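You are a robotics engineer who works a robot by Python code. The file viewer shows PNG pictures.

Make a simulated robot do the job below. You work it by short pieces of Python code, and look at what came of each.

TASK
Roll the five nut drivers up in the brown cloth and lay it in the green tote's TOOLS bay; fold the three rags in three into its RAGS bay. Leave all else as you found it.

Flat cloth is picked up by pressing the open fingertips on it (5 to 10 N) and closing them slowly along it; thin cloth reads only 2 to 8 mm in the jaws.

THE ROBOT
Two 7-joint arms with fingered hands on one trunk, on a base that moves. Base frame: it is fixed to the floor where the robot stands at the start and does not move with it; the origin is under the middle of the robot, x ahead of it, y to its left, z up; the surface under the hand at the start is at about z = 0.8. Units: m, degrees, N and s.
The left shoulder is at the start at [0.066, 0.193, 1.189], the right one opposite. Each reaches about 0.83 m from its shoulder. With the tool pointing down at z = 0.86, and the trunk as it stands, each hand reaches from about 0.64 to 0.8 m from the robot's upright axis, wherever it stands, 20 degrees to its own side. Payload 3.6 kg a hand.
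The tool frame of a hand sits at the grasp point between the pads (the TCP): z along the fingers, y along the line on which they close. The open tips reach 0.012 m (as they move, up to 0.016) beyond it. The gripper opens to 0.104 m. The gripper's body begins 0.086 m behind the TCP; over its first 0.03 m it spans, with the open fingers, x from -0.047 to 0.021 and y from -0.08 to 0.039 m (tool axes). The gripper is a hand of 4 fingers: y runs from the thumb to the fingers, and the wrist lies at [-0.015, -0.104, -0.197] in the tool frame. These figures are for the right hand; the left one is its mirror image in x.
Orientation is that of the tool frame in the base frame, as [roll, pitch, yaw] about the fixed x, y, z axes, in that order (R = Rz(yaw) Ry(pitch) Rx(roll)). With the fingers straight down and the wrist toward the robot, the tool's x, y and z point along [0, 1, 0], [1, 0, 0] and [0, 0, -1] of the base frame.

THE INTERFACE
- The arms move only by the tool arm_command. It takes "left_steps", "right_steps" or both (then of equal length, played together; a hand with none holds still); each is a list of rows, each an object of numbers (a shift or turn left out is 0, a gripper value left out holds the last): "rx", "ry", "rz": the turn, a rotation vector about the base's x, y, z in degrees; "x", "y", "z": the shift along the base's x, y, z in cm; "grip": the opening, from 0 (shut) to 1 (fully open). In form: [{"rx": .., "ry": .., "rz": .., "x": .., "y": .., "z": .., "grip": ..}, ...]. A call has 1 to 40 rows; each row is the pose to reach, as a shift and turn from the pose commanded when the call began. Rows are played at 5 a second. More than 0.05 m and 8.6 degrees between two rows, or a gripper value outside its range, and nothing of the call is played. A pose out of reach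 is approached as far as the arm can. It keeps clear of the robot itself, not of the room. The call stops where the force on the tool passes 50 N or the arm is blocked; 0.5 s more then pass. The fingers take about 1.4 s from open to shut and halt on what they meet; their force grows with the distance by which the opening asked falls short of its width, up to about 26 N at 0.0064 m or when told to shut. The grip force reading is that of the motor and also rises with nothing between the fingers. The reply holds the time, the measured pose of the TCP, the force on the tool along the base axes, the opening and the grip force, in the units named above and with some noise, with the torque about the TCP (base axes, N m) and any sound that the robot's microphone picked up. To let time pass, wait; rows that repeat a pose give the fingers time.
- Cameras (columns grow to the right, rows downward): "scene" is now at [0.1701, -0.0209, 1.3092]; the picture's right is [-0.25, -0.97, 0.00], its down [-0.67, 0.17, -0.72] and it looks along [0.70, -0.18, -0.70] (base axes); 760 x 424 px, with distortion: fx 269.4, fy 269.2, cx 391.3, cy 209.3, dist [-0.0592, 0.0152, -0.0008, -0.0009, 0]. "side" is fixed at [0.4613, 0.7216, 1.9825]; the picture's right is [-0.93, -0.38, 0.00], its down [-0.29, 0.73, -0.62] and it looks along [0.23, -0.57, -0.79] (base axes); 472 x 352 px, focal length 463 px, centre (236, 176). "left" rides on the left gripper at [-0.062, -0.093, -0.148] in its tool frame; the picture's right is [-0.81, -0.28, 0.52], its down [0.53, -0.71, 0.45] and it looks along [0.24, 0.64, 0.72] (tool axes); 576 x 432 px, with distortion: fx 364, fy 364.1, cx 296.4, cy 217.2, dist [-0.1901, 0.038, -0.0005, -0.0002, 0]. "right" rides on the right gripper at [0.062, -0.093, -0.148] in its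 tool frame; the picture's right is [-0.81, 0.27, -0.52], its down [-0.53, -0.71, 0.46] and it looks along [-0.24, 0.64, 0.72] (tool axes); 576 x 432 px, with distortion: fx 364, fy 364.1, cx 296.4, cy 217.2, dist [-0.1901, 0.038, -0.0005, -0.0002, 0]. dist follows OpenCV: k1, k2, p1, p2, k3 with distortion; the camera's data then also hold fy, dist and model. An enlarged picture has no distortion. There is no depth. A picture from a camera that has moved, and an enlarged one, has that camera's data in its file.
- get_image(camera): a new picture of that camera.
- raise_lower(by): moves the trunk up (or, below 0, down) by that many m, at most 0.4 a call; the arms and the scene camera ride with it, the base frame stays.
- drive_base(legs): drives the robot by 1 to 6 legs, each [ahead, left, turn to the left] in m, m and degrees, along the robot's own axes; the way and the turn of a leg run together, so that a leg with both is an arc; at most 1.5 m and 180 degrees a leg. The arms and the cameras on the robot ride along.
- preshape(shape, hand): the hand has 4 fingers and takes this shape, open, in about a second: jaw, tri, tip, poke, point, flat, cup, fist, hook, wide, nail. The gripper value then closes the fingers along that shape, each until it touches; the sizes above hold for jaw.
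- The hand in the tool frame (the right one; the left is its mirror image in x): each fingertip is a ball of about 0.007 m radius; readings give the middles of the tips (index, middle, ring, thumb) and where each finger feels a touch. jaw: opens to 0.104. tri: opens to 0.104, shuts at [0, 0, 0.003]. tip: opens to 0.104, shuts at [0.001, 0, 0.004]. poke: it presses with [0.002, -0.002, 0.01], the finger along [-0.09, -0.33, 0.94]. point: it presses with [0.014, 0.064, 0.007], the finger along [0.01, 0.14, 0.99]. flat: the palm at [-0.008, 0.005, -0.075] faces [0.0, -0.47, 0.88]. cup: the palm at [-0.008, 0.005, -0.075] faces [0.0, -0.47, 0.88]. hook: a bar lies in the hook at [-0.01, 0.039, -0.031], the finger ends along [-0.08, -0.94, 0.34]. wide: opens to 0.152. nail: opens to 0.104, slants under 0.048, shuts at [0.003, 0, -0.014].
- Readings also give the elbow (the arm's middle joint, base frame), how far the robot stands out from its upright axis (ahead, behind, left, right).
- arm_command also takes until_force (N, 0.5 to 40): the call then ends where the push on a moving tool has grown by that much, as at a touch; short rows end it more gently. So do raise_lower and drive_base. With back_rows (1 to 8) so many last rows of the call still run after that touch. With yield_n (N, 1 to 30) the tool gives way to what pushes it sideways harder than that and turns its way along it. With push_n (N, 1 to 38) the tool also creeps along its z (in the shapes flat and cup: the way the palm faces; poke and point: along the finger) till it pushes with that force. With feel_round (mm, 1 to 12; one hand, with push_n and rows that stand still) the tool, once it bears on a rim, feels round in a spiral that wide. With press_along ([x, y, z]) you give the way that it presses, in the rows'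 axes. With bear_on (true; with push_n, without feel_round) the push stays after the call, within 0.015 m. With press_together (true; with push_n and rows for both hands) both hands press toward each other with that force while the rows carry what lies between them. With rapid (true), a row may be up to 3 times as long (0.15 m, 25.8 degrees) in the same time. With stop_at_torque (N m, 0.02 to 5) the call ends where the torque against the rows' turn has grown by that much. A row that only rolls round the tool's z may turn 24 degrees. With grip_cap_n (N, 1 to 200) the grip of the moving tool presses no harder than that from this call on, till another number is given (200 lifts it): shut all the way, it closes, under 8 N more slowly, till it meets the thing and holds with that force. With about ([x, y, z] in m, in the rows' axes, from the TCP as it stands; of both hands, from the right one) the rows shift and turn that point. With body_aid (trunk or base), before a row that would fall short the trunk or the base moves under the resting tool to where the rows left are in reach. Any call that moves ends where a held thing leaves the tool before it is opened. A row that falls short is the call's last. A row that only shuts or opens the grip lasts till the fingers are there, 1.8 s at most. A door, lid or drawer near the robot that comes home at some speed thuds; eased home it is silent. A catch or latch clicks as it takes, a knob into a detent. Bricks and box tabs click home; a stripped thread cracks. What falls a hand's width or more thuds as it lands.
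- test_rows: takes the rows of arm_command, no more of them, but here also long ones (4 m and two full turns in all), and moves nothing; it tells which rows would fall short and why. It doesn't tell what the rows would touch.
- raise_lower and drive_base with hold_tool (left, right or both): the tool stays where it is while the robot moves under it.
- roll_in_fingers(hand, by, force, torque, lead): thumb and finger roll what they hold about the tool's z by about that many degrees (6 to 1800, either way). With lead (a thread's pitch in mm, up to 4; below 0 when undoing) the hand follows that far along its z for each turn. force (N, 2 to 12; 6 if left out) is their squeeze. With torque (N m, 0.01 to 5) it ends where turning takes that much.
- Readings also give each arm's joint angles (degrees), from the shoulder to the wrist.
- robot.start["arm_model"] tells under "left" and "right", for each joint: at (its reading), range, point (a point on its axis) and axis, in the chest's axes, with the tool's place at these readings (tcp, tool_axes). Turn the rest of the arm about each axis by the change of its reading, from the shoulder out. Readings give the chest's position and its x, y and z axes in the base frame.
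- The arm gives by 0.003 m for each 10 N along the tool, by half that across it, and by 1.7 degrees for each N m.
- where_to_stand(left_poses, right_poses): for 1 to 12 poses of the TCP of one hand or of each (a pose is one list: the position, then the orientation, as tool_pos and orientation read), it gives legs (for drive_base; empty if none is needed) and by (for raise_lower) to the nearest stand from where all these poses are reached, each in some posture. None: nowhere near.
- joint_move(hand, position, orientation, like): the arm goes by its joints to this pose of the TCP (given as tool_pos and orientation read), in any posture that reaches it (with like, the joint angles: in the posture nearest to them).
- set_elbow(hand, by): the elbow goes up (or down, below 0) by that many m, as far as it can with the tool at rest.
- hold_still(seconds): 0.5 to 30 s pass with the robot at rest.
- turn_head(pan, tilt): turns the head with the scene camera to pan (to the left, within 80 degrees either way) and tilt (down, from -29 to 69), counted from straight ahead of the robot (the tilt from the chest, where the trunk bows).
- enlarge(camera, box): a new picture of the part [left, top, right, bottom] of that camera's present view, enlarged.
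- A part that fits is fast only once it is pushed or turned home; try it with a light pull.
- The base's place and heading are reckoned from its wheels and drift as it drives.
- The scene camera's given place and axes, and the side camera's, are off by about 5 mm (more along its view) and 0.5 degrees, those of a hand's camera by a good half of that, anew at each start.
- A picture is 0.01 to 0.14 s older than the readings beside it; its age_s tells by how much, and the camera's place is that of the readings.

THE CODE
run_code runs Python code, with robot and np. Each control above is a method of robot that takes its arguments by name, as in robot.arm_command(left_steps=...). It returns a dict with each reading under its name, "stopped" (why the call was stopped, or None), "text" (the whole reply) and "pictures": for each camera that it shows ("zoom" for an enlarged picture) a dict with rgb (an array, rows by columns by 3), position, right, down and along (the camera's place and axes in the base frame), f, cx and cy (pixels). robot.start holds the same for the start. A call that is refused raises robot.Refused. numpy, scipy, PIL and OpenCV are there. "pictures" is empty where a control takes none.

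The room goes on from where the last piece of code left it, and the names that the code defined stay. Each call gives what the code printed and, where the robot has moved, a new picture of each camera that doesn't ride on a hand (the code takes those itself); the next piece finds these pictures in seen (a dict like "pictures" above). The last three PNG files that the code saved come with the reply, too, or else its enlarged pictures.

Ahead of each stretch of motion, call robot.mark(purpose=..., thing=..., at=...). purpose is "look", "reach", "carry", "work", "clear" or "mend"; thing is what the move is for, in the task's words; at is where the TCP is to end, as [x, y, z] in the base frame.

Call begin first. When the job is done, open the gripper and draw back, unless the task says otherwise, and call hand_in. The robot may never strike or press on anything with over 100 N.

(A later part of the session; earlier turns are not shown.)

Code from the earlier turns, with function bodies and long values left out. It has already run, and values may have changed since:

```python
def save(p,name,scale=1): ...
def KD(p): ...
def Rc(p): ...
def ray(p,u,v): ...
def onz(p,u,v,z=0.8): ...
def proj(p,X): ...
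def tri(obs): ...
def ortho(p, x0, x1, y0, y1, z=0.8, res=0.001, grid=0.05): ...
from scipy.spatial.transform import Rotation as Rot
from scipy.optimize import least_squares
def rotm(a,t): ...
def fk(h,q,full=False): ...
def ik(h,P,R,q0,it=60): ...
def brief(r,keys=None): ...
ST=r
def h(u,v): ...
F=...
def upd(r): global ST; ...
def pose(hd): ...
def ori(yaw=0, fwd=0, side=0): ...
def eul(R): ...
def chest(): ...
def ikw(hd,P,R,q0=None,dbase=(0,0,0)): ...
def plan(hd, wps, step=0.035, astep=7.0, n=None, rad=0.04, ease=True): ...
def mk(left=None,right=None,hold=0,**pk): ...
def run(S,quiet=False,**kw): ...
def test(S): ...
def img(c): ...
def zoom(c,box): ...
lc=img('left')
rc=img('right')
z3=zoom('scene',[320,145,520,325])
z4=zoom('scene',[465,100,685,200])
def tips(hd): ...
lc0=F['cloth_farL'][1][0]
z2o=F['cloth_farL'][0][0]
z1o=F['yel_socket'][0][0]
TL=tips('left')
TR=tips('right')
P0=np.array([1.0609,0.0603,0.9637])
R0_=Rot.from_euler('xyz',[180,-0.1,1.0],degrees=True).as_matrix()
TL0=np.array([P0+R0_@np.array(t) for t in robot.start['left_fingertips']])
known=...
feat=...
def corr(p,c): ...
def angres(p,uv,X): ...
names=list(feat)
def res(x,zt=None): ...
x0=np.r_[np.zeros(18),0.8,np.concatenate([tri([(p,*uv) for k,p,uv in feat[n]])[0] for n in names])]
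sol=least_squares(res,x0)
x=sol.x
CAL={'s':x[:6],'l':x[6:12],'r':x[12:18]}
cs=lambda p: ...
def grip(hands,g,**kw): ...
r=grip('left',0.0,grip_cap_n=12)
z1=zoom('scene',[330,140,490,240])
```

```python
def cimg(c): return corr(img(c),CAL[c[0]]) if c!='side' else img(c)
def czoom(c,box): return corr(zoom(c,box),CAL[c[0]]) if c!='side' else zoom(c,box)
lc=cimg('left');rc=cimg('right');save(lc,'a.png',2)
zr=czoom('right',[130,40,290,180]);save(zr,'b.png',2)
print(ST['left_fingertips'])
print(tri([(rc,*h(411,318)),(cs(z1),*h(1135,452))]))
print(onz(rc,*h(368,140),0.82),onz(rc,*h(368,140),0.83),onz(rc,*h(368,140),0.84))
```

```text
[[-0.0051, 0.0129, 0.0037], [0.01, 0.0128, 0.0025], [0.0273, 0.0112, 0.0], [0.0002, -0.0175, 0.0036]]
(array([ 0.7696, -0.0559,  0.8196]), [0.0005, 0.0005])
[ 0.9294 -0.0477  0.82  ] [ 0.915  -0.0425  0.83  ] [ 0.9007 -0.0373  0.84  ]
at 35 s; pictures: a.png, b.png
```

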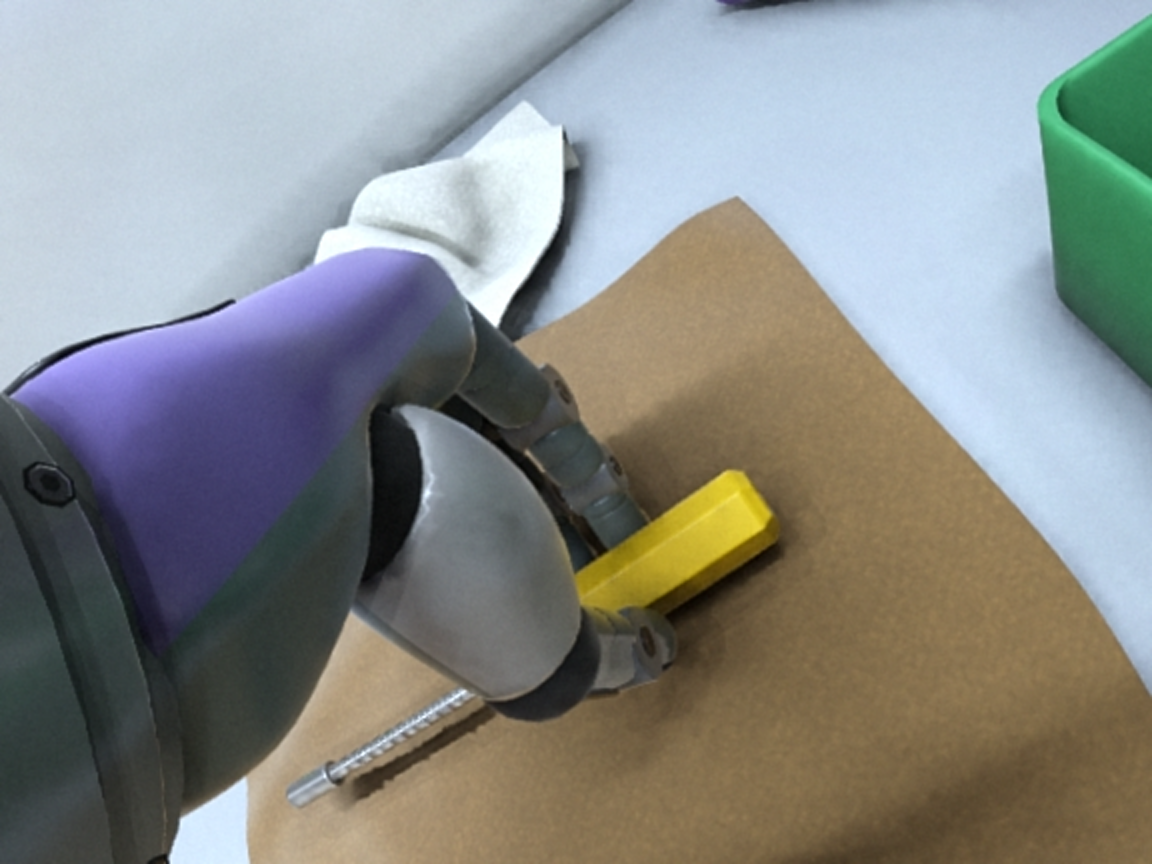

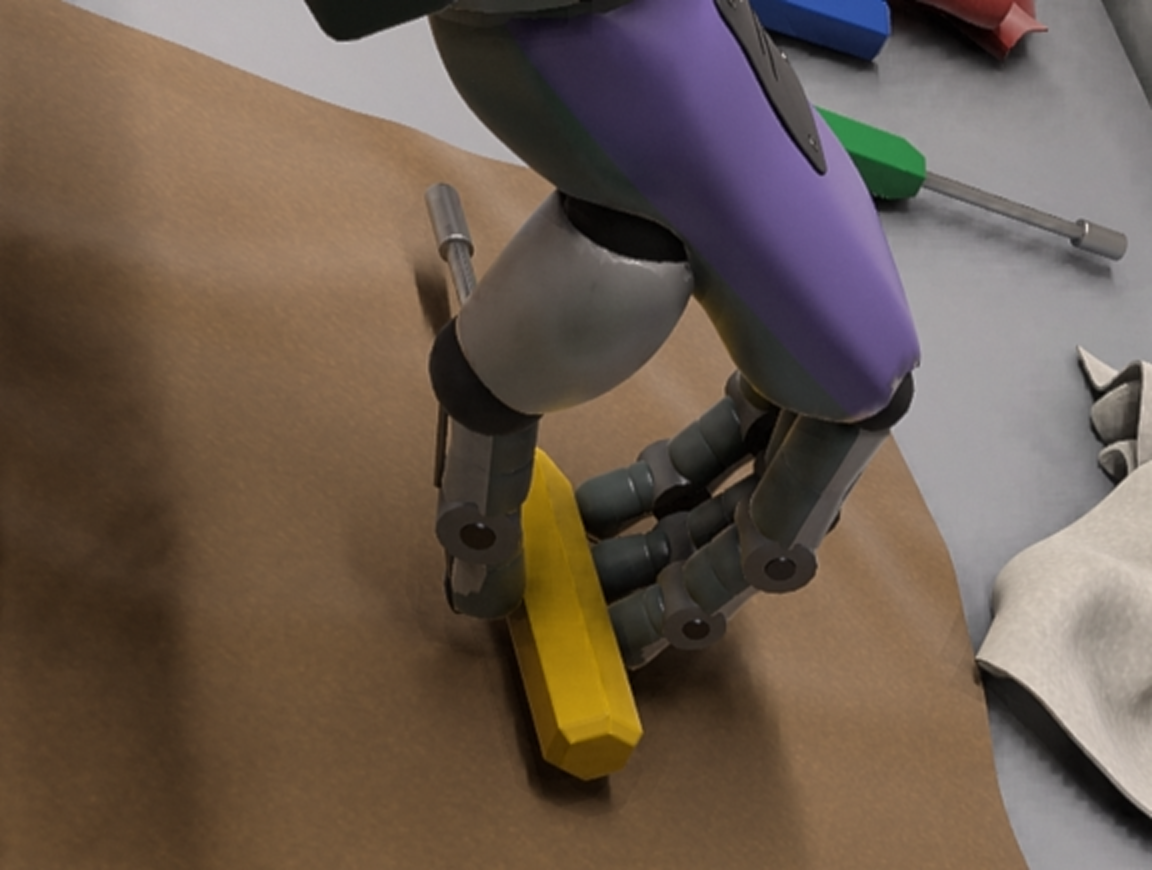

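```python
s,e=tri([(lc,*h(312,787)),(zr,*h(448,215))]);b,e2=tri([(lc,*h(762,500)),(zr,*h(593,752))]);print(s,e,b,e2,np.degrees(np.arctan2(s[1]-b[1],s[0]-b[0])))
dy=-np.degrees(np.arctan2(s[1]-b[1],s[0]-b[0]))
run(mk(left=[([0.812,-0.061,0.8165],ori(dy))],step=0.01,rad=0.0))
robot.mark(purpose='clear',thing='yellow nut driver',at=[0.812,-0.061,0.87])
grip('left',0.34,quiet=True)
robot.mark(purpose='reach',thing='red nut driver',at=[1.323,0.049,0.8155])
S=mk(left=[([0.812,-0.061,0.885],None,0.36),([1.322,0.049,0.885],ori(-90),0.42),([1.322,0.049,0.855],None)],step=0.04)
test(S);run(S)
lc=cimg('left');save(lc,'a.png',2)
z1=czoom('scene',[330,140,490,240]);save(z1,'b.png',2)
z2=czoom('scene',[140,170,300,270]);save(z2,'c.png',2)
```

```text
[ 0.9318 -0.0486  0.8192] [0.0008, 0.0008] [ 0.7705 -0.0582  0.818 ] [0.0002, 0.0002] 3.4241618442311346
time_s=35.5; stopped=None; left_tool_pos=[0.8128, -0.0612, 0.8173]; left_orientation=[180.0, -0.1, -3.3]; left_wrist_force=[0.0, 0.2, 0.0]; left_gripper_width=0.0151; left_grip_force=12.1; left_joint angles=[72.0, 0.2, -62.4, 79.2, 9.1, -81.0, 57.6]; left_elbow=[1.076, 0.196, 0.981]; robot x, y, heading=[0.9076, 0.49, -89.2]; chest position=[0.9048, 0.4435, 1.1983]
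  >> ["left joints allow a turn about the tool's z of: [100.0, -60.0]"]
every row is in reach
left fingertips at the last pose, as now bent (base frame): [[1.296, 0.055, 0.851], [1.296, 0.038, 0.851], [1.296, 0.022, 0.855], [1.347, 0.049, 0.852]]
time_s=40.7; stopped=None; left_tool_pos=[1.3218, 0.0494, 0.8546]; left_orientation=[179.8, 0.4, -90.0]; left_wrist_force=[1.8, 0.9, 0.8]; left_gripper_width=0.042; left_grip_force=0.1; left_joint angles=[64.8, 62.4, -35.9, 67.0, 105.1, -91.7, -96.8]; left_elbow=[1.368, 0.315, 1.078]; robot x, y, heading=[0.9076, 0.4901, -89.2]; chest position=[0.9046, 0.4434, 1.1975]
  >> ["left joints allow a turn about the tool's z of: [90.0, -70.0]"]
at 41 s; pictures: scene, side, a.png, b.png, c.png
```

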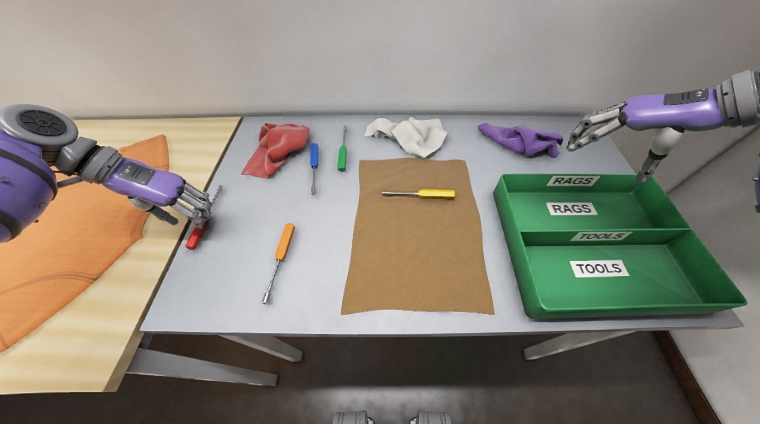

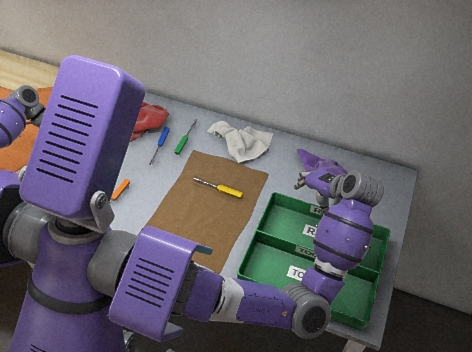

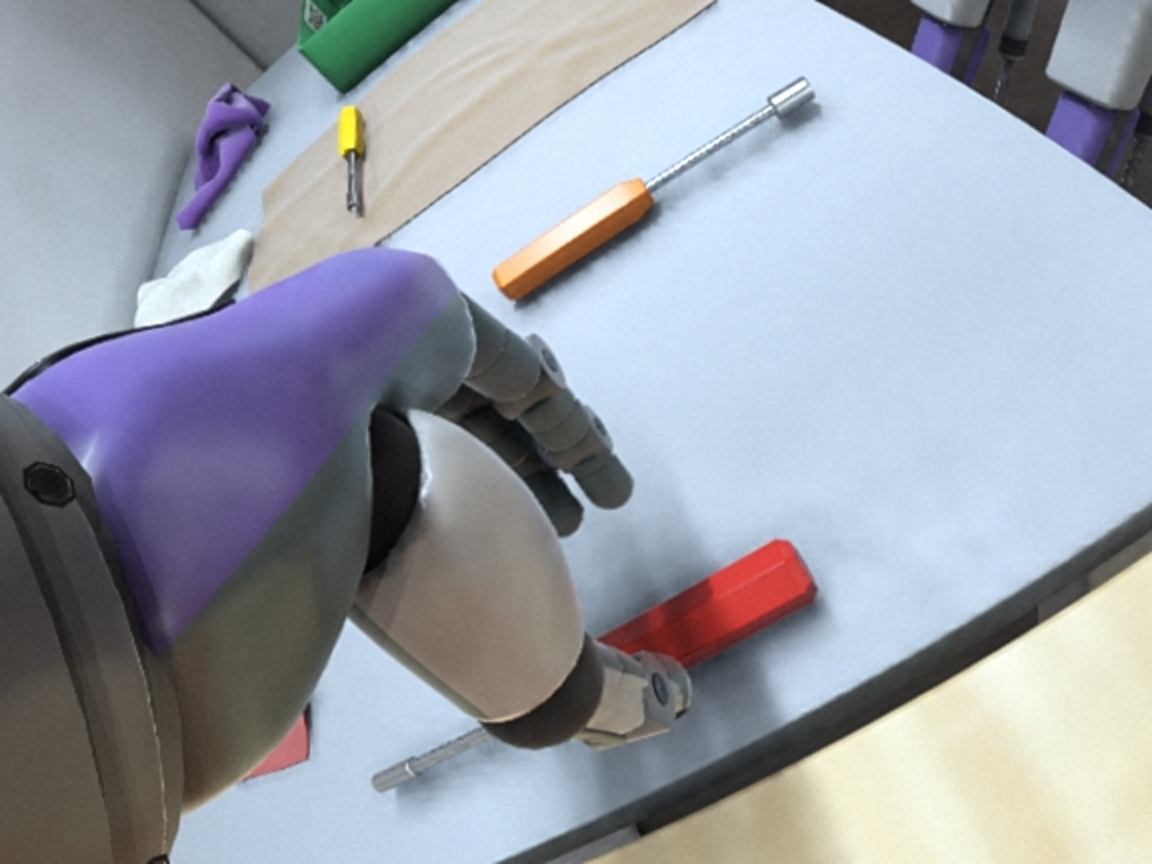

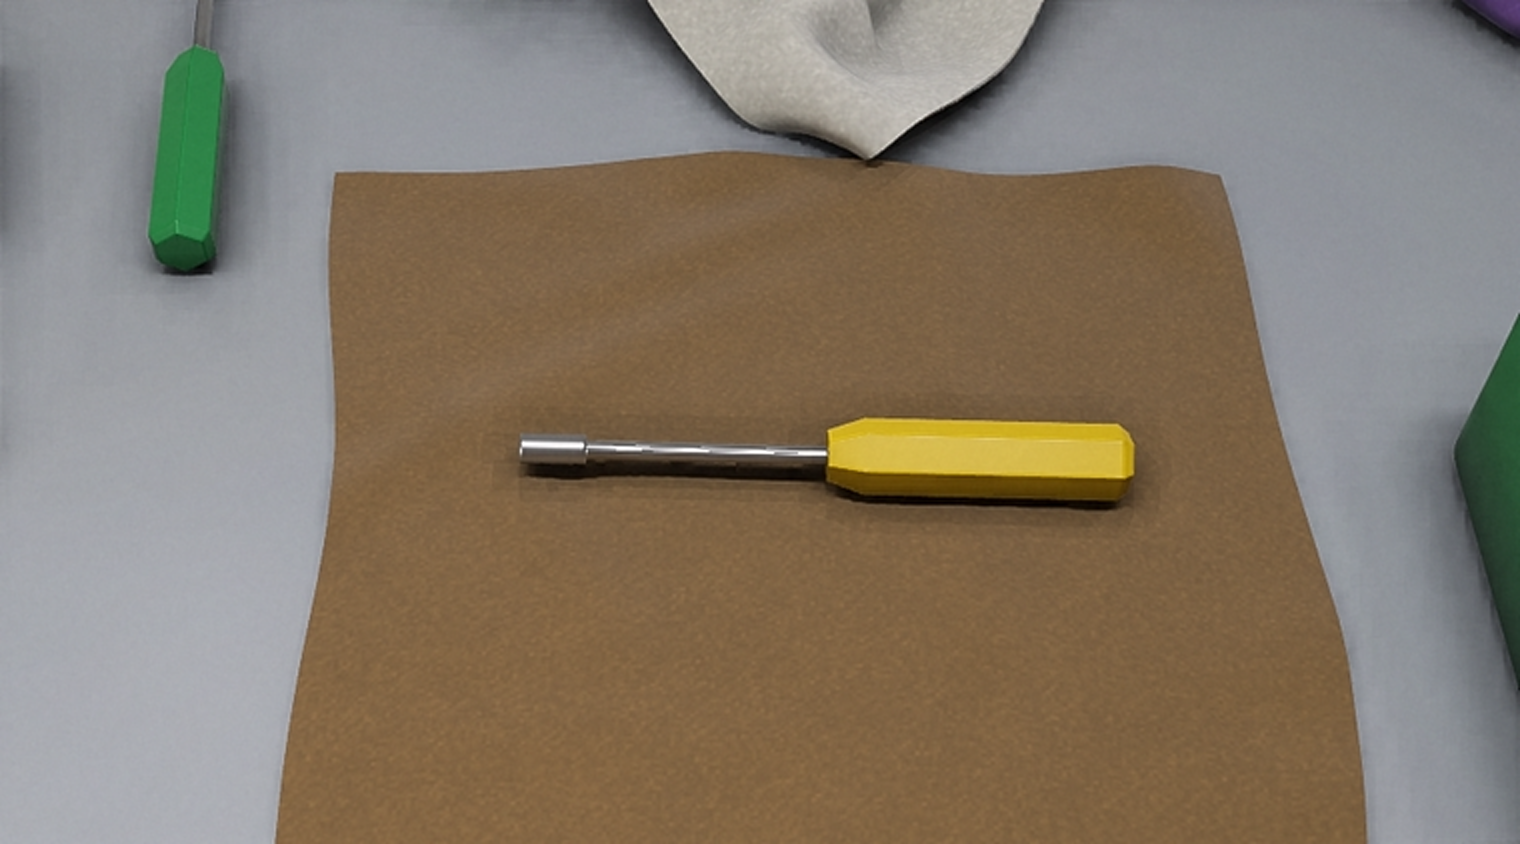

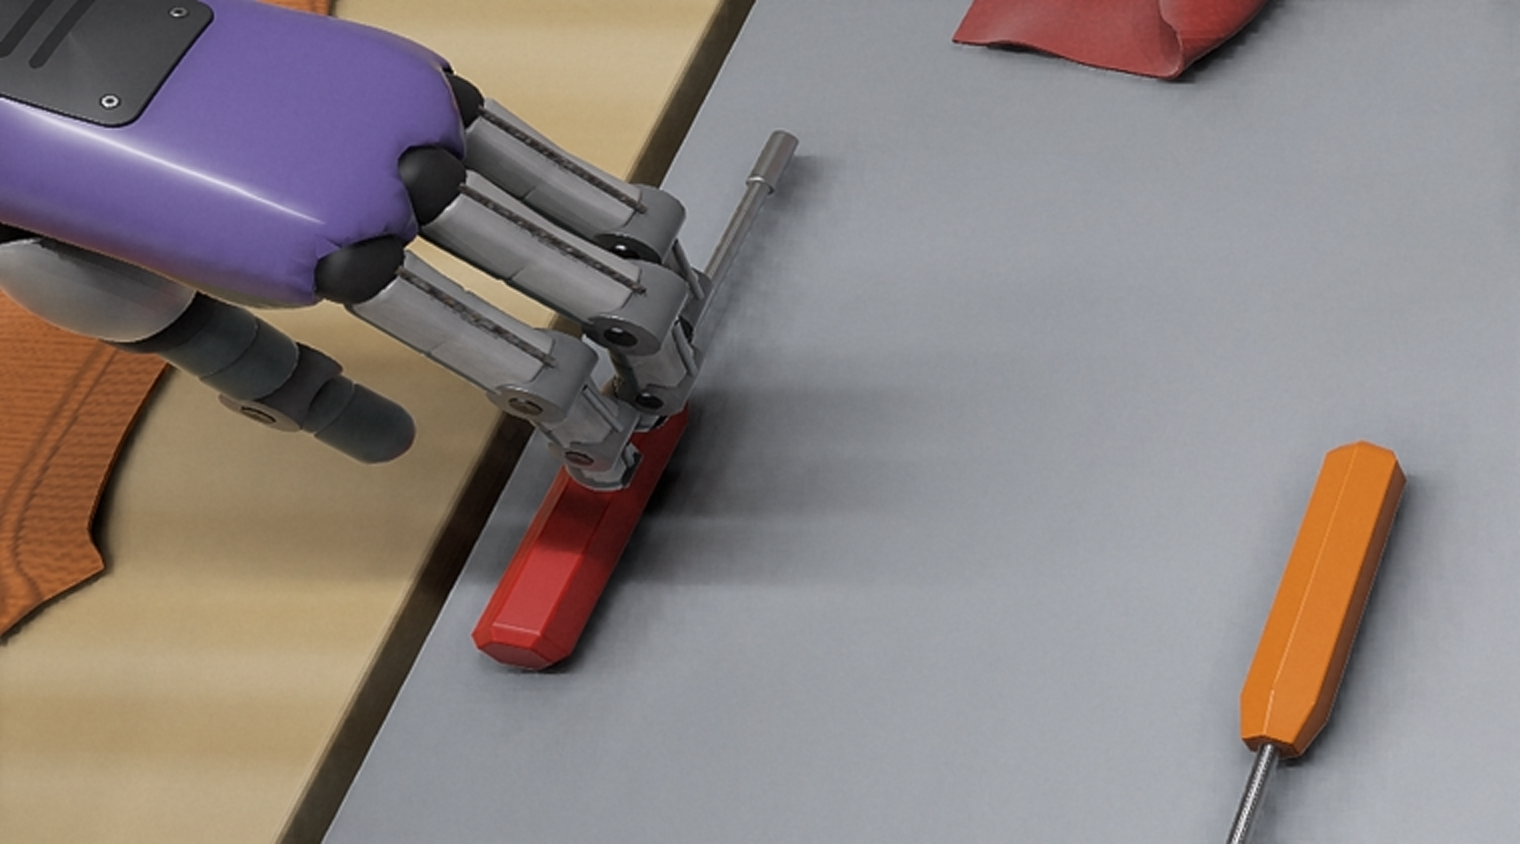

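```python
print('yel',onz(z1,*h(1130,459),0.8115),onz(z1,*h(553,448),0.8115))
b,e=tri([(lc,*h(797,570)),(z2,*h(522,652))]);s,e2=tri([(lc,*h(394,776)),(z2,*h(773,160))]);print(b,e,s,e2)
print('org',tri([(lc,*h(792,97)),(cs(z1o),*h(443,707))]),tri([(lc,*h(645,188)),(z2,*h(1272,745))]))
u=(s-b);u[2]=0;u/=np.linalg.norm(u);yaw=np.degrees(np.arctan2(u[1],u[0]));G=b+u*0.042;G[2]=0.8145;print(G,yaw)
assert abs(G[0]-1.322)<0.008 and abs(yaw+90)<6
run(mk(left=[(G,ori(yaw),0.36)],step=0.02,rad=0.02),quiet=True)
r=grip('left',0.0,grip_cap_n=10);print(r['left_fingertips'])
assert 0.012<r['left_gripper_width']<0.026
robot.mark(purpose='carry',thing='red nut driver',at=[0.812,-0.015,0.822])
run(mk(left=[(G+[0,0,0.065],None),([0.812,-0.015,0.88],ori(-2)),([0.812,-0.015,0.835],None)],step=0.04))
lc=cimg('left');save(lc,'a.png',2)
zr=czoom('right',[110,40,270,180]);save(zr,'b.png',2)
```

```text
yel [ 0.7692 -0.059   0.8115] [ 0.9271 -0.061   0.8115]
[1.3239 0.086  0.8105] [0.0003, 0.0003] [ 1.3219 -0.0696  0.8115] [0.0004, 0.0004]
org (array([1.1366, 0.1845, 0.8115]), [0.0006, 0.0006]) (array([1.1312, 0.1092, 0.8118]), [0.0, 0.0])
[1.3234 0.044  0.8145] -90.75075917532482
time_s=43.2; stopped=None; left_tool_pos=[1.3227, 0.0436, 0.8147]; left_orientation=[-180.0, -0.2, -90.5]; left_wrist_force=[1.4, 0.9, 1.0]; left_gripper_width=0.0158; left_grip_force=10.7; left_joint angles=[65.2, 58.6, -39.4, 60.2, 103.7, -88.8, -102.7]; left_elbow=[1.356, 0.304, 1.065]; robot x, y, heading=[0.9076, 0.4901, -89.2]; chest position=[0.9046, 0.4437, 1.1986]
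  >> ["left joints allow a turn about the tool's z of: [80.0, -70.0]"]
[[-0.0059, 0.0137, 0.0048], [0.0109, 0.0138, 0.0026], [0.0265, 0.0109, 0.0007], [-0.001, -0.0167, 0.0024]]
time_s=47.1; stopped=None; left_tool_pos=[0.8117, -0.0152, 0.8348]; left_orientation=[-179.8, 0.0, -2.4]; left_wrist_force=[0.0, 0.0, -0.5]; left_gripper_width=0.0137; left_grip_force=10.0; left_joint angles=[68.6, 1.9, -63.0, 91.7, 6.6, -90.7, 60.4]; left_elbow=[1.085, 0.209, 0.966]; robot x, y, heading=[0.9076, 0.4901, -89.2]; chest position=[0.9046, 0.4434, 1.1977]
  >> ["left joints allow a turn about the tool's z of: [130.0, -60.0]"]
at 47 s; pictures: scene, side, a.png, b.png
```

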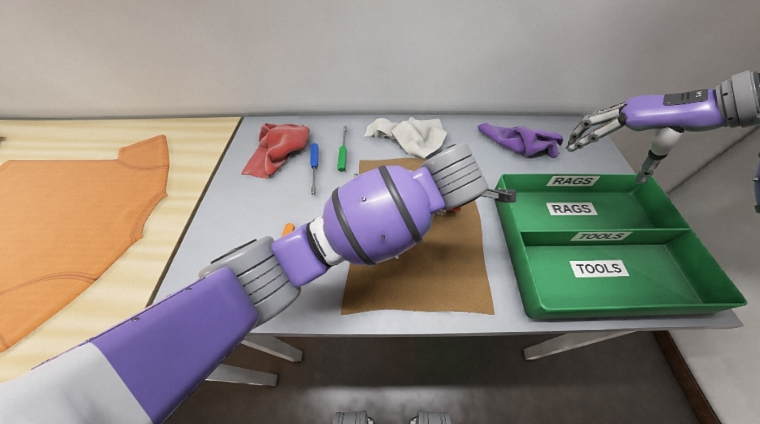

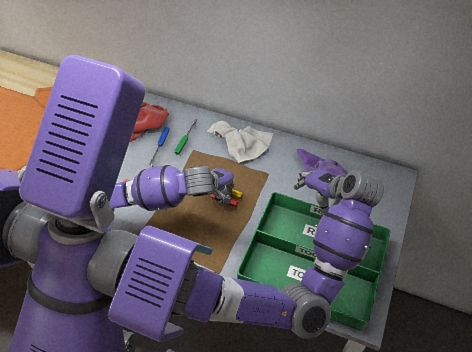

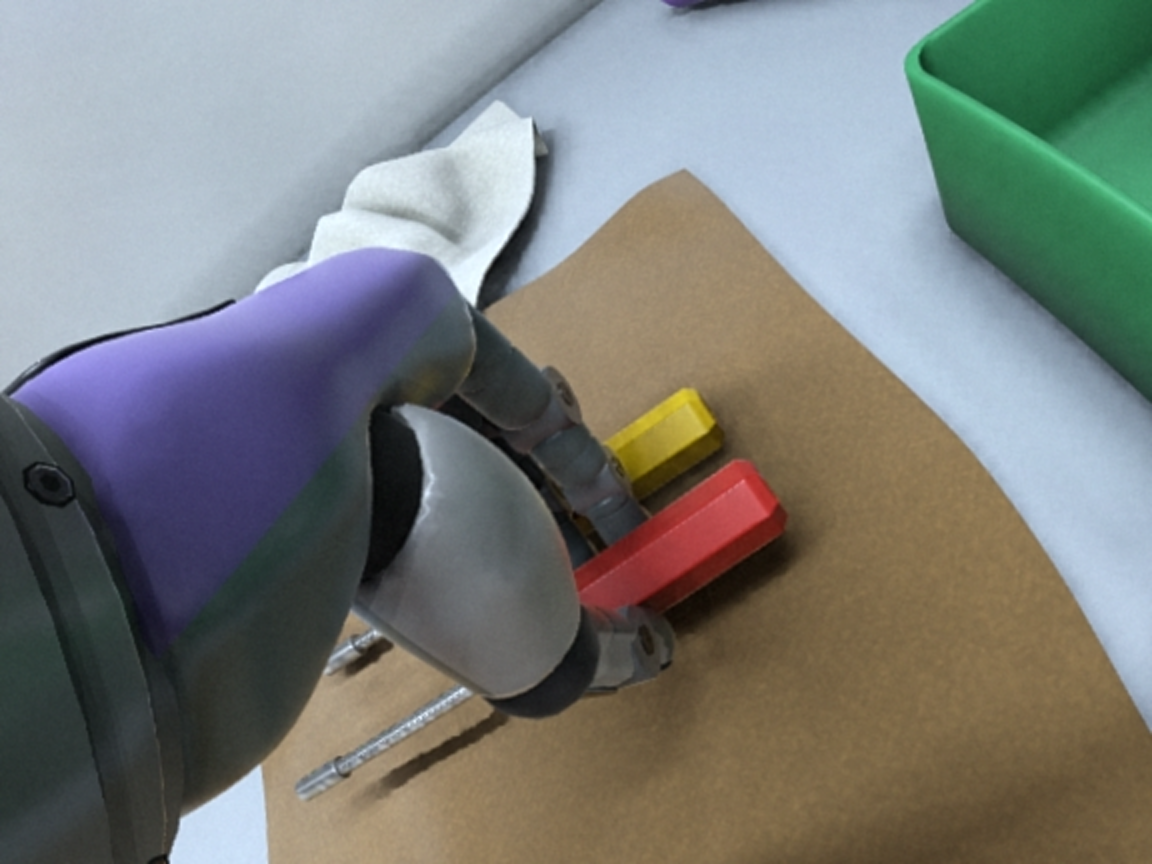

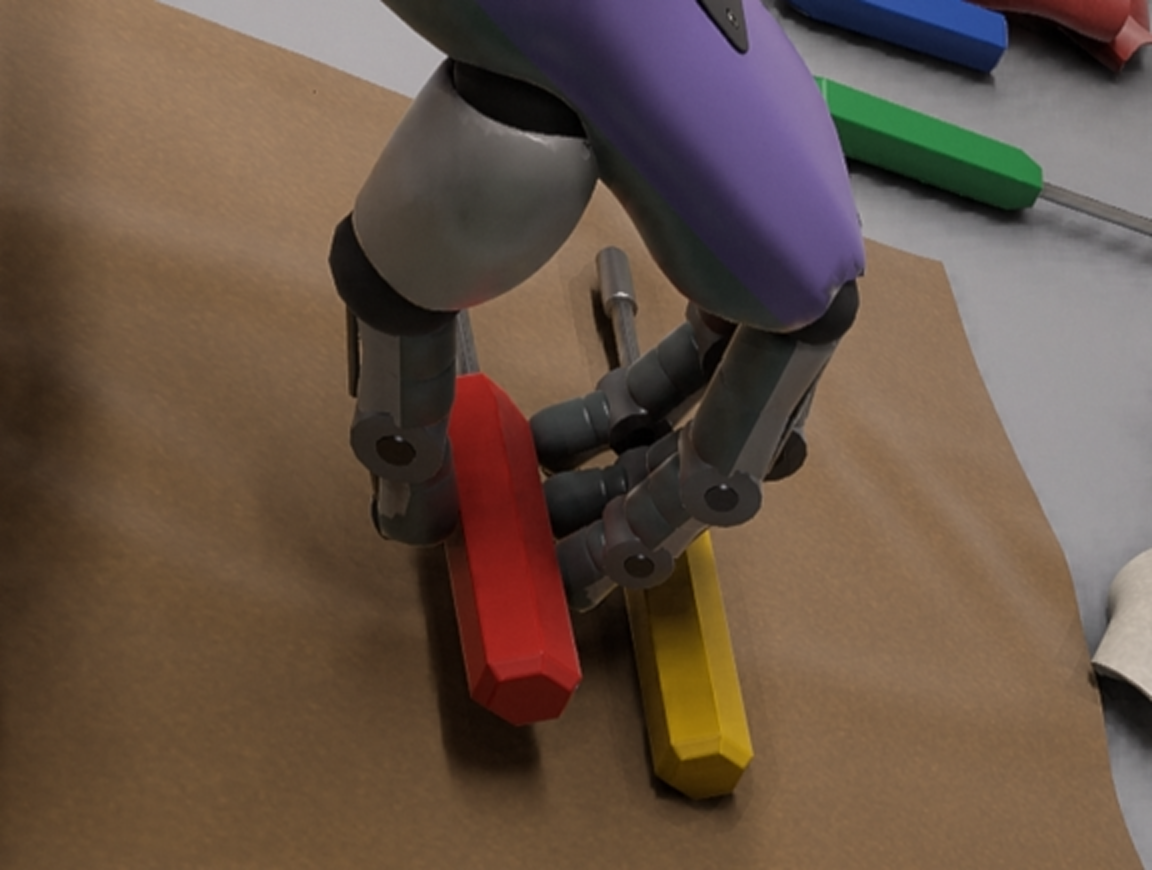

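```python
run(mk(left=[([0.812,-0.0165,0.8215],ori(-4))],step=0.01,rad=0.0),quiet=True)
robot.mark(purpose='clear',thing='red nut driver',at=[0.812,-0.0165,0.875])
grip('left',0.25,quiet=True)
Gg=np.array([1.0405,-0.180,0.815])
for t in (8,10,12,15): print(t,ikw('left',Gg,ori(-87.3,0,t)))
robot.mark(purpose='reach',thing='green nut driver',at=list(Gg))
S=mk(left=[([0.812,-0.0165,0.875],None,0.27),(Gg+[0,0,0.06],ori(-87.3,0,12),0.4),(Gg+[0,0,0.035],None)],step=0.04)
test(S);run(S)
lc=cimg('left');save(lc,'a.png',2)
z1=czoom('scene',[300,120,480,230]);save(z1,'b.png',2)
```

```text
8 (array([ 91.,  11., -42.,  24.,  79., -72., -94.]), np.float64(0.0148), array([1.144, 0.14 , 1.075]))
10 (array([  98.,    4.,  -40.,    4.,   80.,  -70., -106.]), np.float64(0.0109), array([1.107, 0.125, 1.112]))
12 (array([  96.,    6.,  -39.,   10.,   80.,  -69., -105.]), np.float64(0.0027), array([1.119, 0.129, 1.1  ]))
15 (array([ 89.,  12., -41.,  27.,  79., -68., -97.]), np.float64(0.0001), array([1.15 , 0.145, 1.066]))
every row is in reach
left fingertips at the last pose, as now bent (base frame): [[1.019, -0.175, 0.844], [1.021, -0.192, 0.848], [1.021, -0.208, 0.854], [1.063, -0.179, 0.847]]
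time_s=52.9; stopped=None; left_tool_pos=[1.0397, -0.1797, 0.85]; left_orientation=[-180.0, -11.8, -87.5]; left_wrist_force=[0.8, 0.4, 0.6]; left_gripper_width=0.041; left_grip_force=0.0; left_joint angles=[94.4, 13.6, -50.8, 27.0, 87.9, -70.9, -92.8]; left_elbow=[1.154, 0.137, 1.09]; robot x, y, heading=[0.9076, 0.4901, -89.2]; chest position=[0.9045, 0.4434, 1.1977]
  >> ["left joints allow a turn about the tool's z of: [0.0, -180.0]"]
at 53 s; pictures: scene, side, a.png, b.png
```

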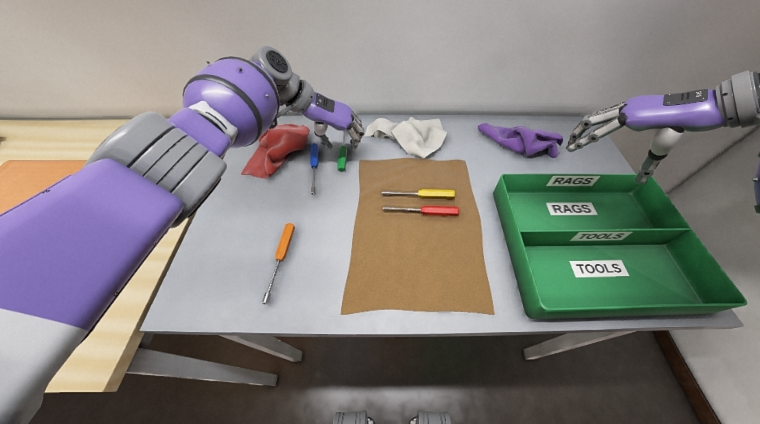

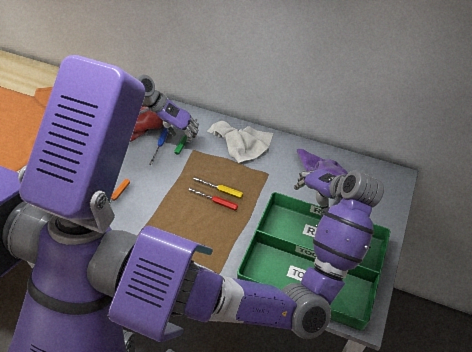

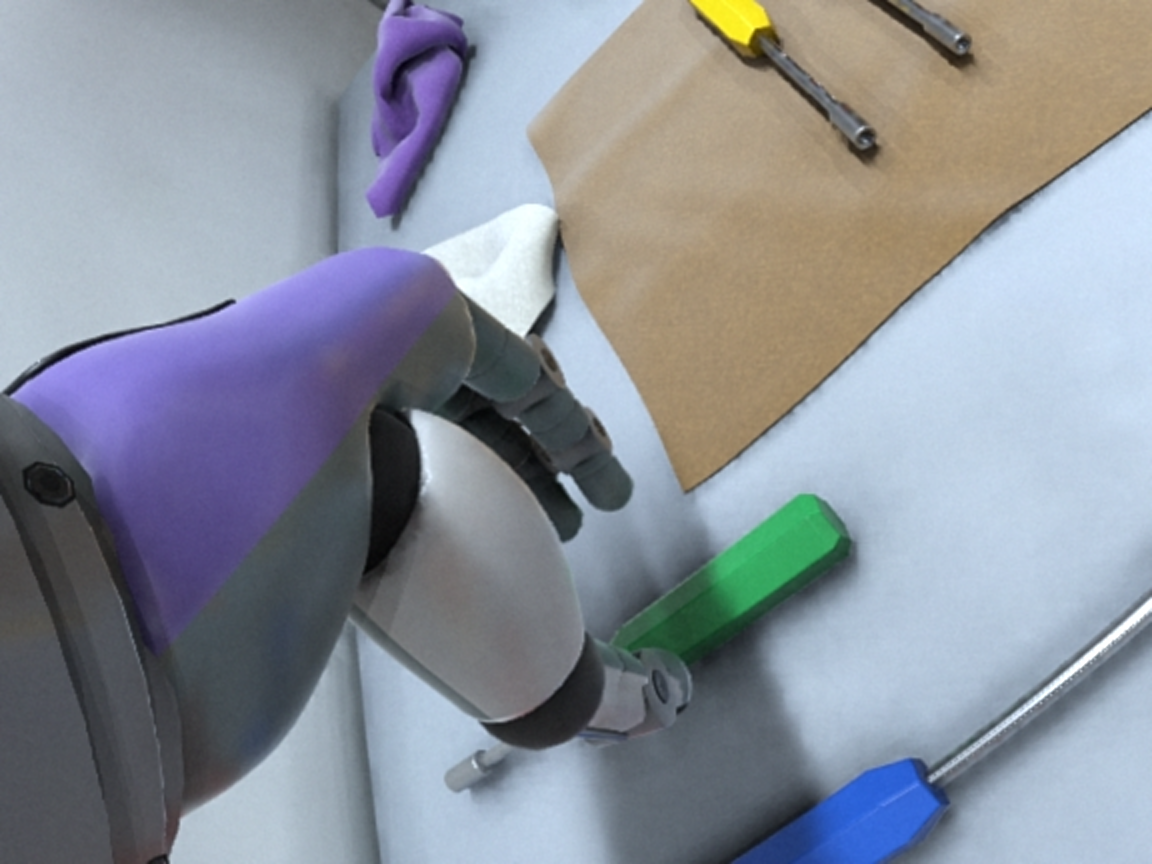

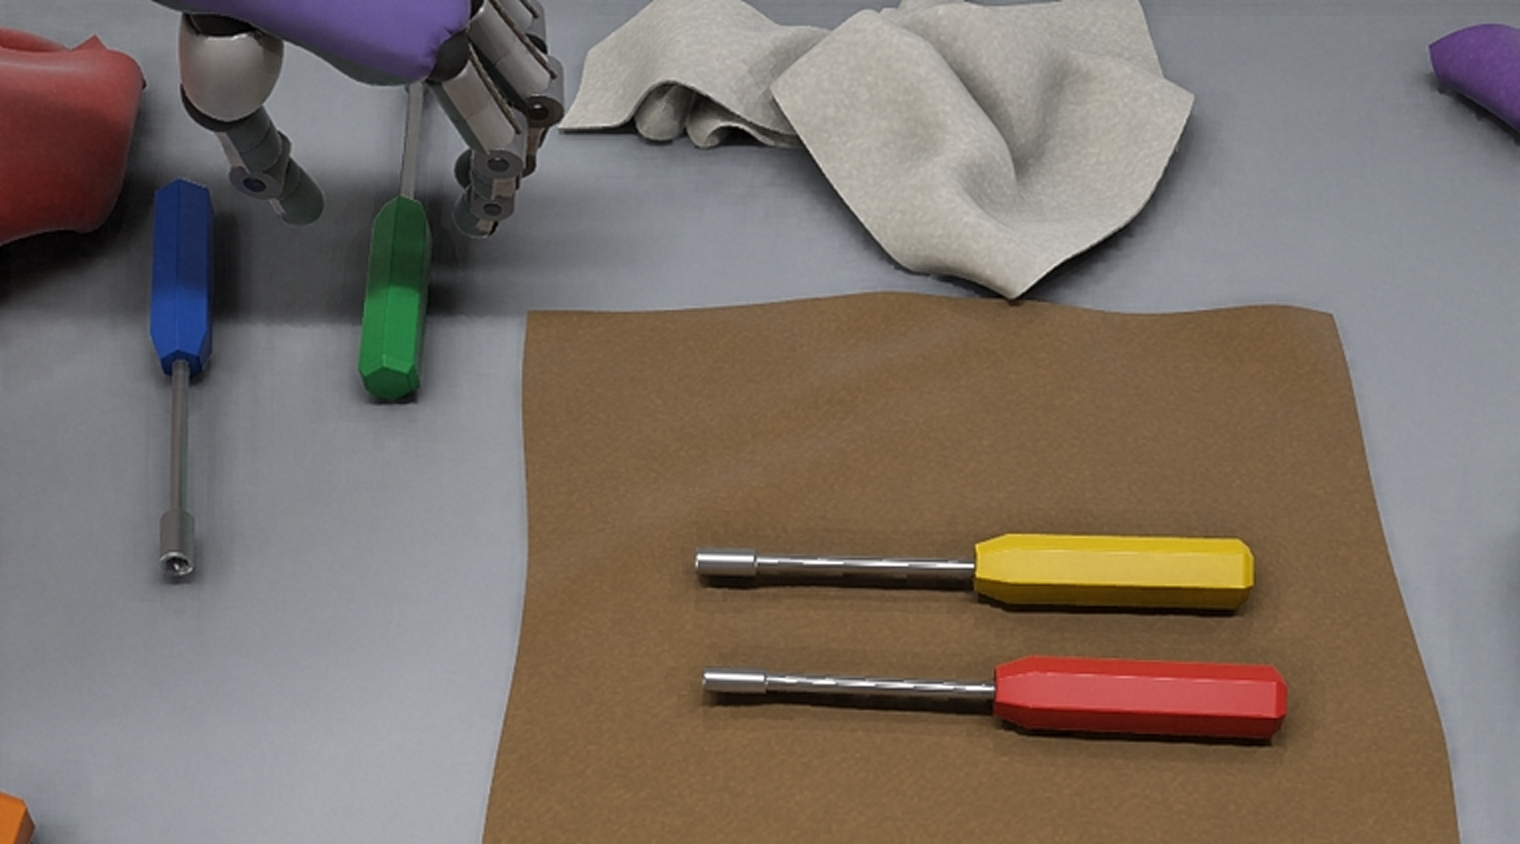

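```python
print('yel',onz(z1,*h(1250,572),0.8115),onz(z1,*h(726,563),0.8115),'red',onz(z1,*h(1283,703),0.8115),onz(z1,*h(735,680),0.8115))
b,e=tri([(lc,*h(832,522)),(z1,*h(388,382))]);print(b,e,onz(lc,*h(467,770),0.809))
Gg=np.array([1.0402,-0.177,0.8145])
S=mk(left=[(Gg,ori(-87.3,0,15),0.36)],step=0.02,rad=0.02);test(S);run(S,quiet=True)
r=grip('left',0.0,grip_cap_n=10);print(r['left_fingertips'])
assert 0.010<r['left_gripper_width']<0.026
robot.mark(purpose='carry',thing='green nut driver',at=[0.811,-0.039,0.833])
S=mk(left=[(Gg+[0,0,0.065],None),([0.811,-0.039,0.88],ori(-2,0,15)),([0.811,-0.039,0.843],None)],step=0.04);test(S);run(S)
lc=cimg('left');save(lc,'a.png',2)
zr=czoom('right',[120,40,280,180]);save(zr,'b.png',2)
```

```text
yel [ 0.7692 -0.0586  0.8115] [ 0.9269 -0.0603  0.8115] red [ 0.7655 -0.0108  0.8115] [ 0.9232 -0.017   0.8115]
[ 1.039  -0.1353  0.8093] [0.0004, 0.0004] [ 1.0459 -0.293   0.809 ]
every row is in reach
left fingertips at the last pose, as now bent (base frame): [[1.013, -0.174, 0.809], [1.014, -0.19, 0.813], [1.015, -0.205, 0.821], [1.069, -0.176, 0.811]]
time_s=55.2; stopped=None; left_tool_pos=[1.041, -0.1772, 0.8149]; left_orientation=[180.0, -15.1, -86.9]; left_wrist_force=[0.8, 0.4, 1.8]; left_gripper_width=0.0168; left_grip_force=9.6; left_joint angles=[89.0, 15.3, -49.9, 31.7, 86.9, -65.2, -94.2]; left_elbow=[1.163, 0.149, 1.064]; robot x, y, heading=[0.9076, 0.4901, -89.2]; chest position=[0.9046, 0.4435, 1.1978]
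  >> ["left joints allow a turn about the tool's z of: [0.0, -180.0]"]
[[-0.0063, 0.0151, 0.0041], [0.0112, 0.0146, 0.0043], [0.0279, 0.0103, 0.0011], [-0.0002, -0.0173, 0.0041]]
every row is in reach
left fingertips at the last pose, as now bent (base frame): [[0.806, -0.053, 0.837], [0.822, -0.054, 0.841], [0.838, -0.05, 0.849], [0.813, -0.022, 0.839]]
time_s=58.9; stopped=None; left_tool_pos=[0.8114, -0.0387, 0.8424]; left_orientation=[-179.9, -15.1, -2.4]; left_wrist_force=[-0.2, -0.6, -0.9]; left_gripper_width=0.0168; left_grip_force=9.9; left_joint angles=[82.9, -4.3, -76.8, 77.1, 14.2, -95.4, 63.0]; left_elbow=[1.05, 0.166, 1.0249]; robot x, y, heading=[0.9076, 0.49, -89.2]; chest position=[0.9047, 0.4435, 1.198]
  >> ["left joints allow a turn about the tool's z of: [110.0, -40.0]"]
at 59 s; pictures: scene, side, a.png, b.png
```

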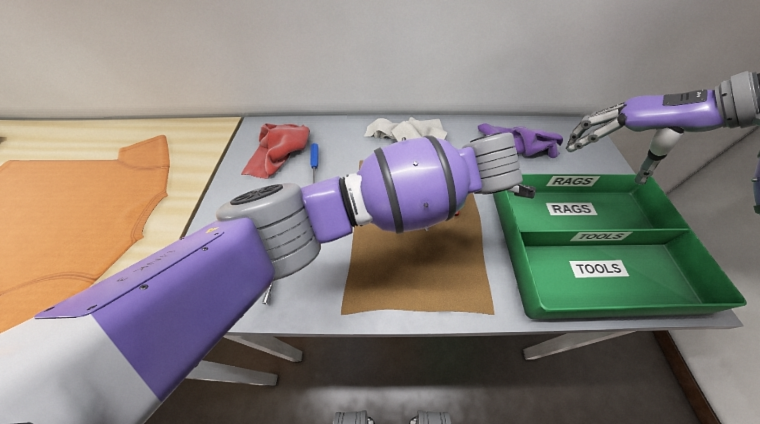

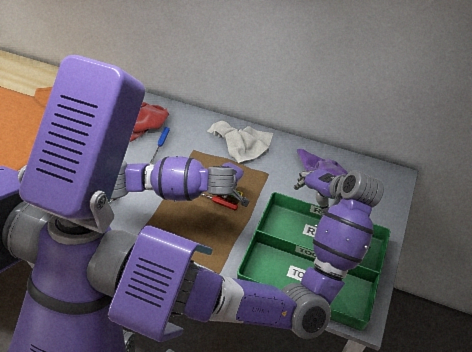

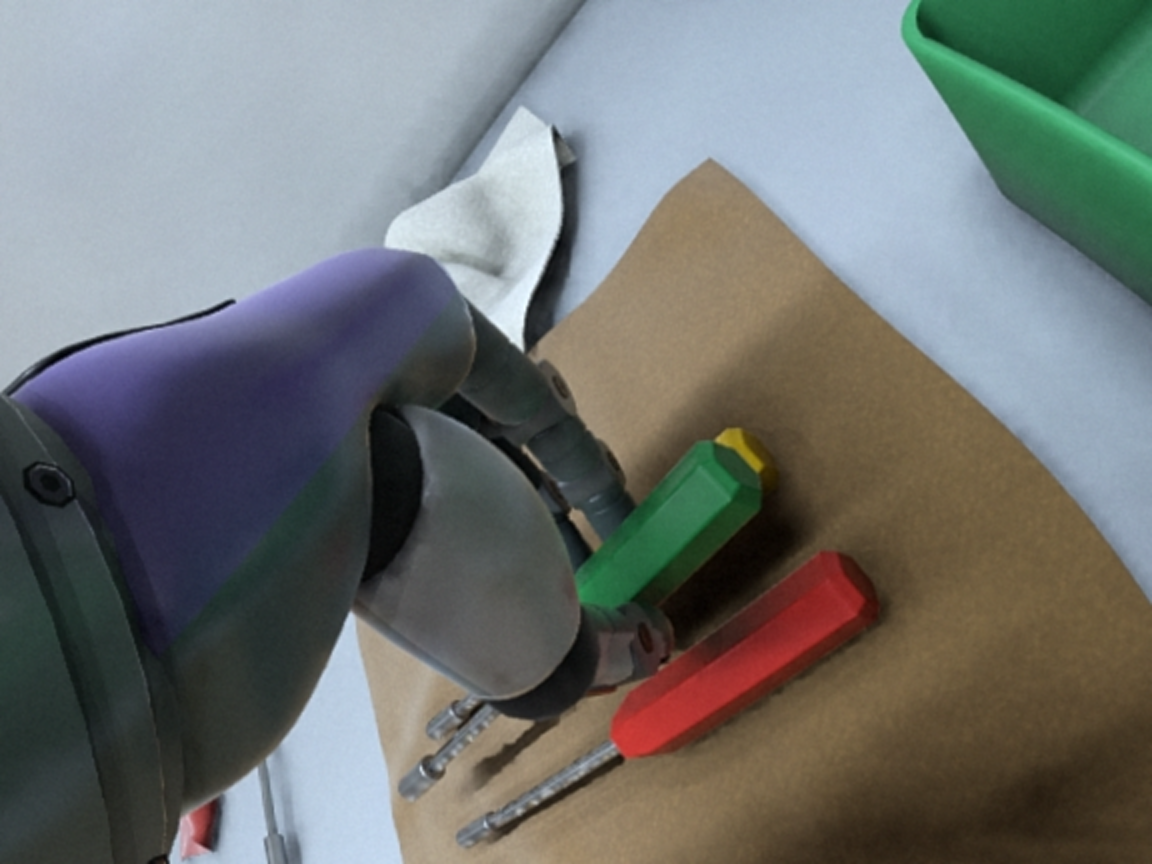

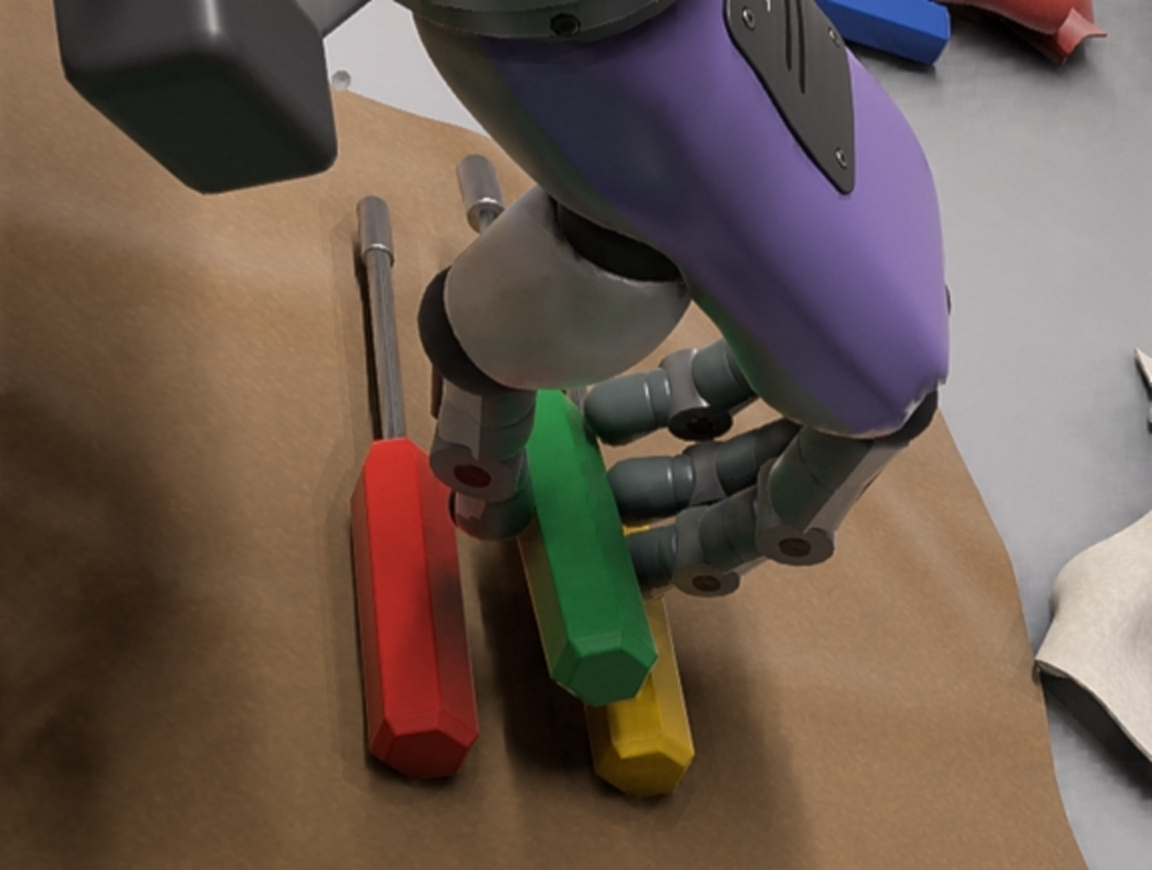

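```python
b,e=tri([(lc,*h(737,478)),(zr,*h(606,675))]);s,e2=tri([(lc,*h(421,778)),(zr,*h(480,183))]);print(b,e,s,e2)
a=np.degrees(np.arctan2(s[1]-b[1],s[0]-b[0]));P,R=pose('left');ymid=b[1]+(s[1]-b[1])*0.27;print(a,ymid)
T=np.array([0.810,P[1]+(-0.0357-ymid),0.8325]);print(T)
run(mk(left=[(T,rotm([0,0,1],np.radians(-1.4-a))@R)],step=0.01,rad=0.0))
robot.mark(purpose='clear',thing='green nut driver',at=list(T+[0,0,0.05]))
grip('left',0.3,quiet=True)
Go=np.array([1.1303,0.0845,0.8155])
robot.mark(purpose='reach',thing='orange nut driver',at=list(Go))
S=mk(left=[(T+[0,0,0.05],None,0.32),(Go+[0,0,0.065],ori(-93.5),0.4),(Go,None,0.38)],step=0.04)
run(S)
lc=cimg('left');save(lc,'a.png',2)
z1=czoom('scene',[330,150,490,240]);save(z1,'b.png',2)
```

```text
[ 0.7716 -0.0403  0.836 ] [0.0009, 0.0009] [ 0.9308 -0.0394  0.8258] [0.0008, 0.0008]
0.30053569765551474 -0.04002914459346056
[ 0.81   -0.0344  0.8325]
time_s=59.7; stopped=None; left_tool_pos=[0.8099, -0.035, 0.8337]; left_orientation=[-179.9, -15.0, -3.7]; left_wrist_force=[0.0, -0.9, 2.3]; left_gripper_width=0.0168; left_grip_force=9.9; left_joint angles=[84.7, -3.3, -80.9, 77.6, 17.2, -93.4, 65.6]; left_elbow=[1.055, 0.162, 1.03]; robot x, y, heading=[0.9076, 0.4901, -89.2]; chest position=[0.9048, 0.4436, 1.1977]
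  >> ["left joints allow a turn about the tool's z of: [110.0, -40.0]"]
time_s=65.2; stopped=None; left_tool_pos=[1.1301, 0.085, 0.8133]; left_orientation=[179.7, 0.0, -94.0]; left_wrist_force=[1.9, 0.7, 0.6]; left_gripper_width=0.0389; left_grip_force=0.1; left_joint angles=[84.4, 65.3, -82.0, 100.4, 110.8, -56.3, -75.4]; left_elbow=[1.371, 0.298, 1.109]; robot x, y, heading=[0.9076, 0.4901, -89.2]; chest position=[0.9047, 0.4434, 1.1973]
  >> ["left joints allow a turn about the tool's z of: [140.0, -40.0]"]
at 65 s; pictures: scene, side, a.png, b.png
```

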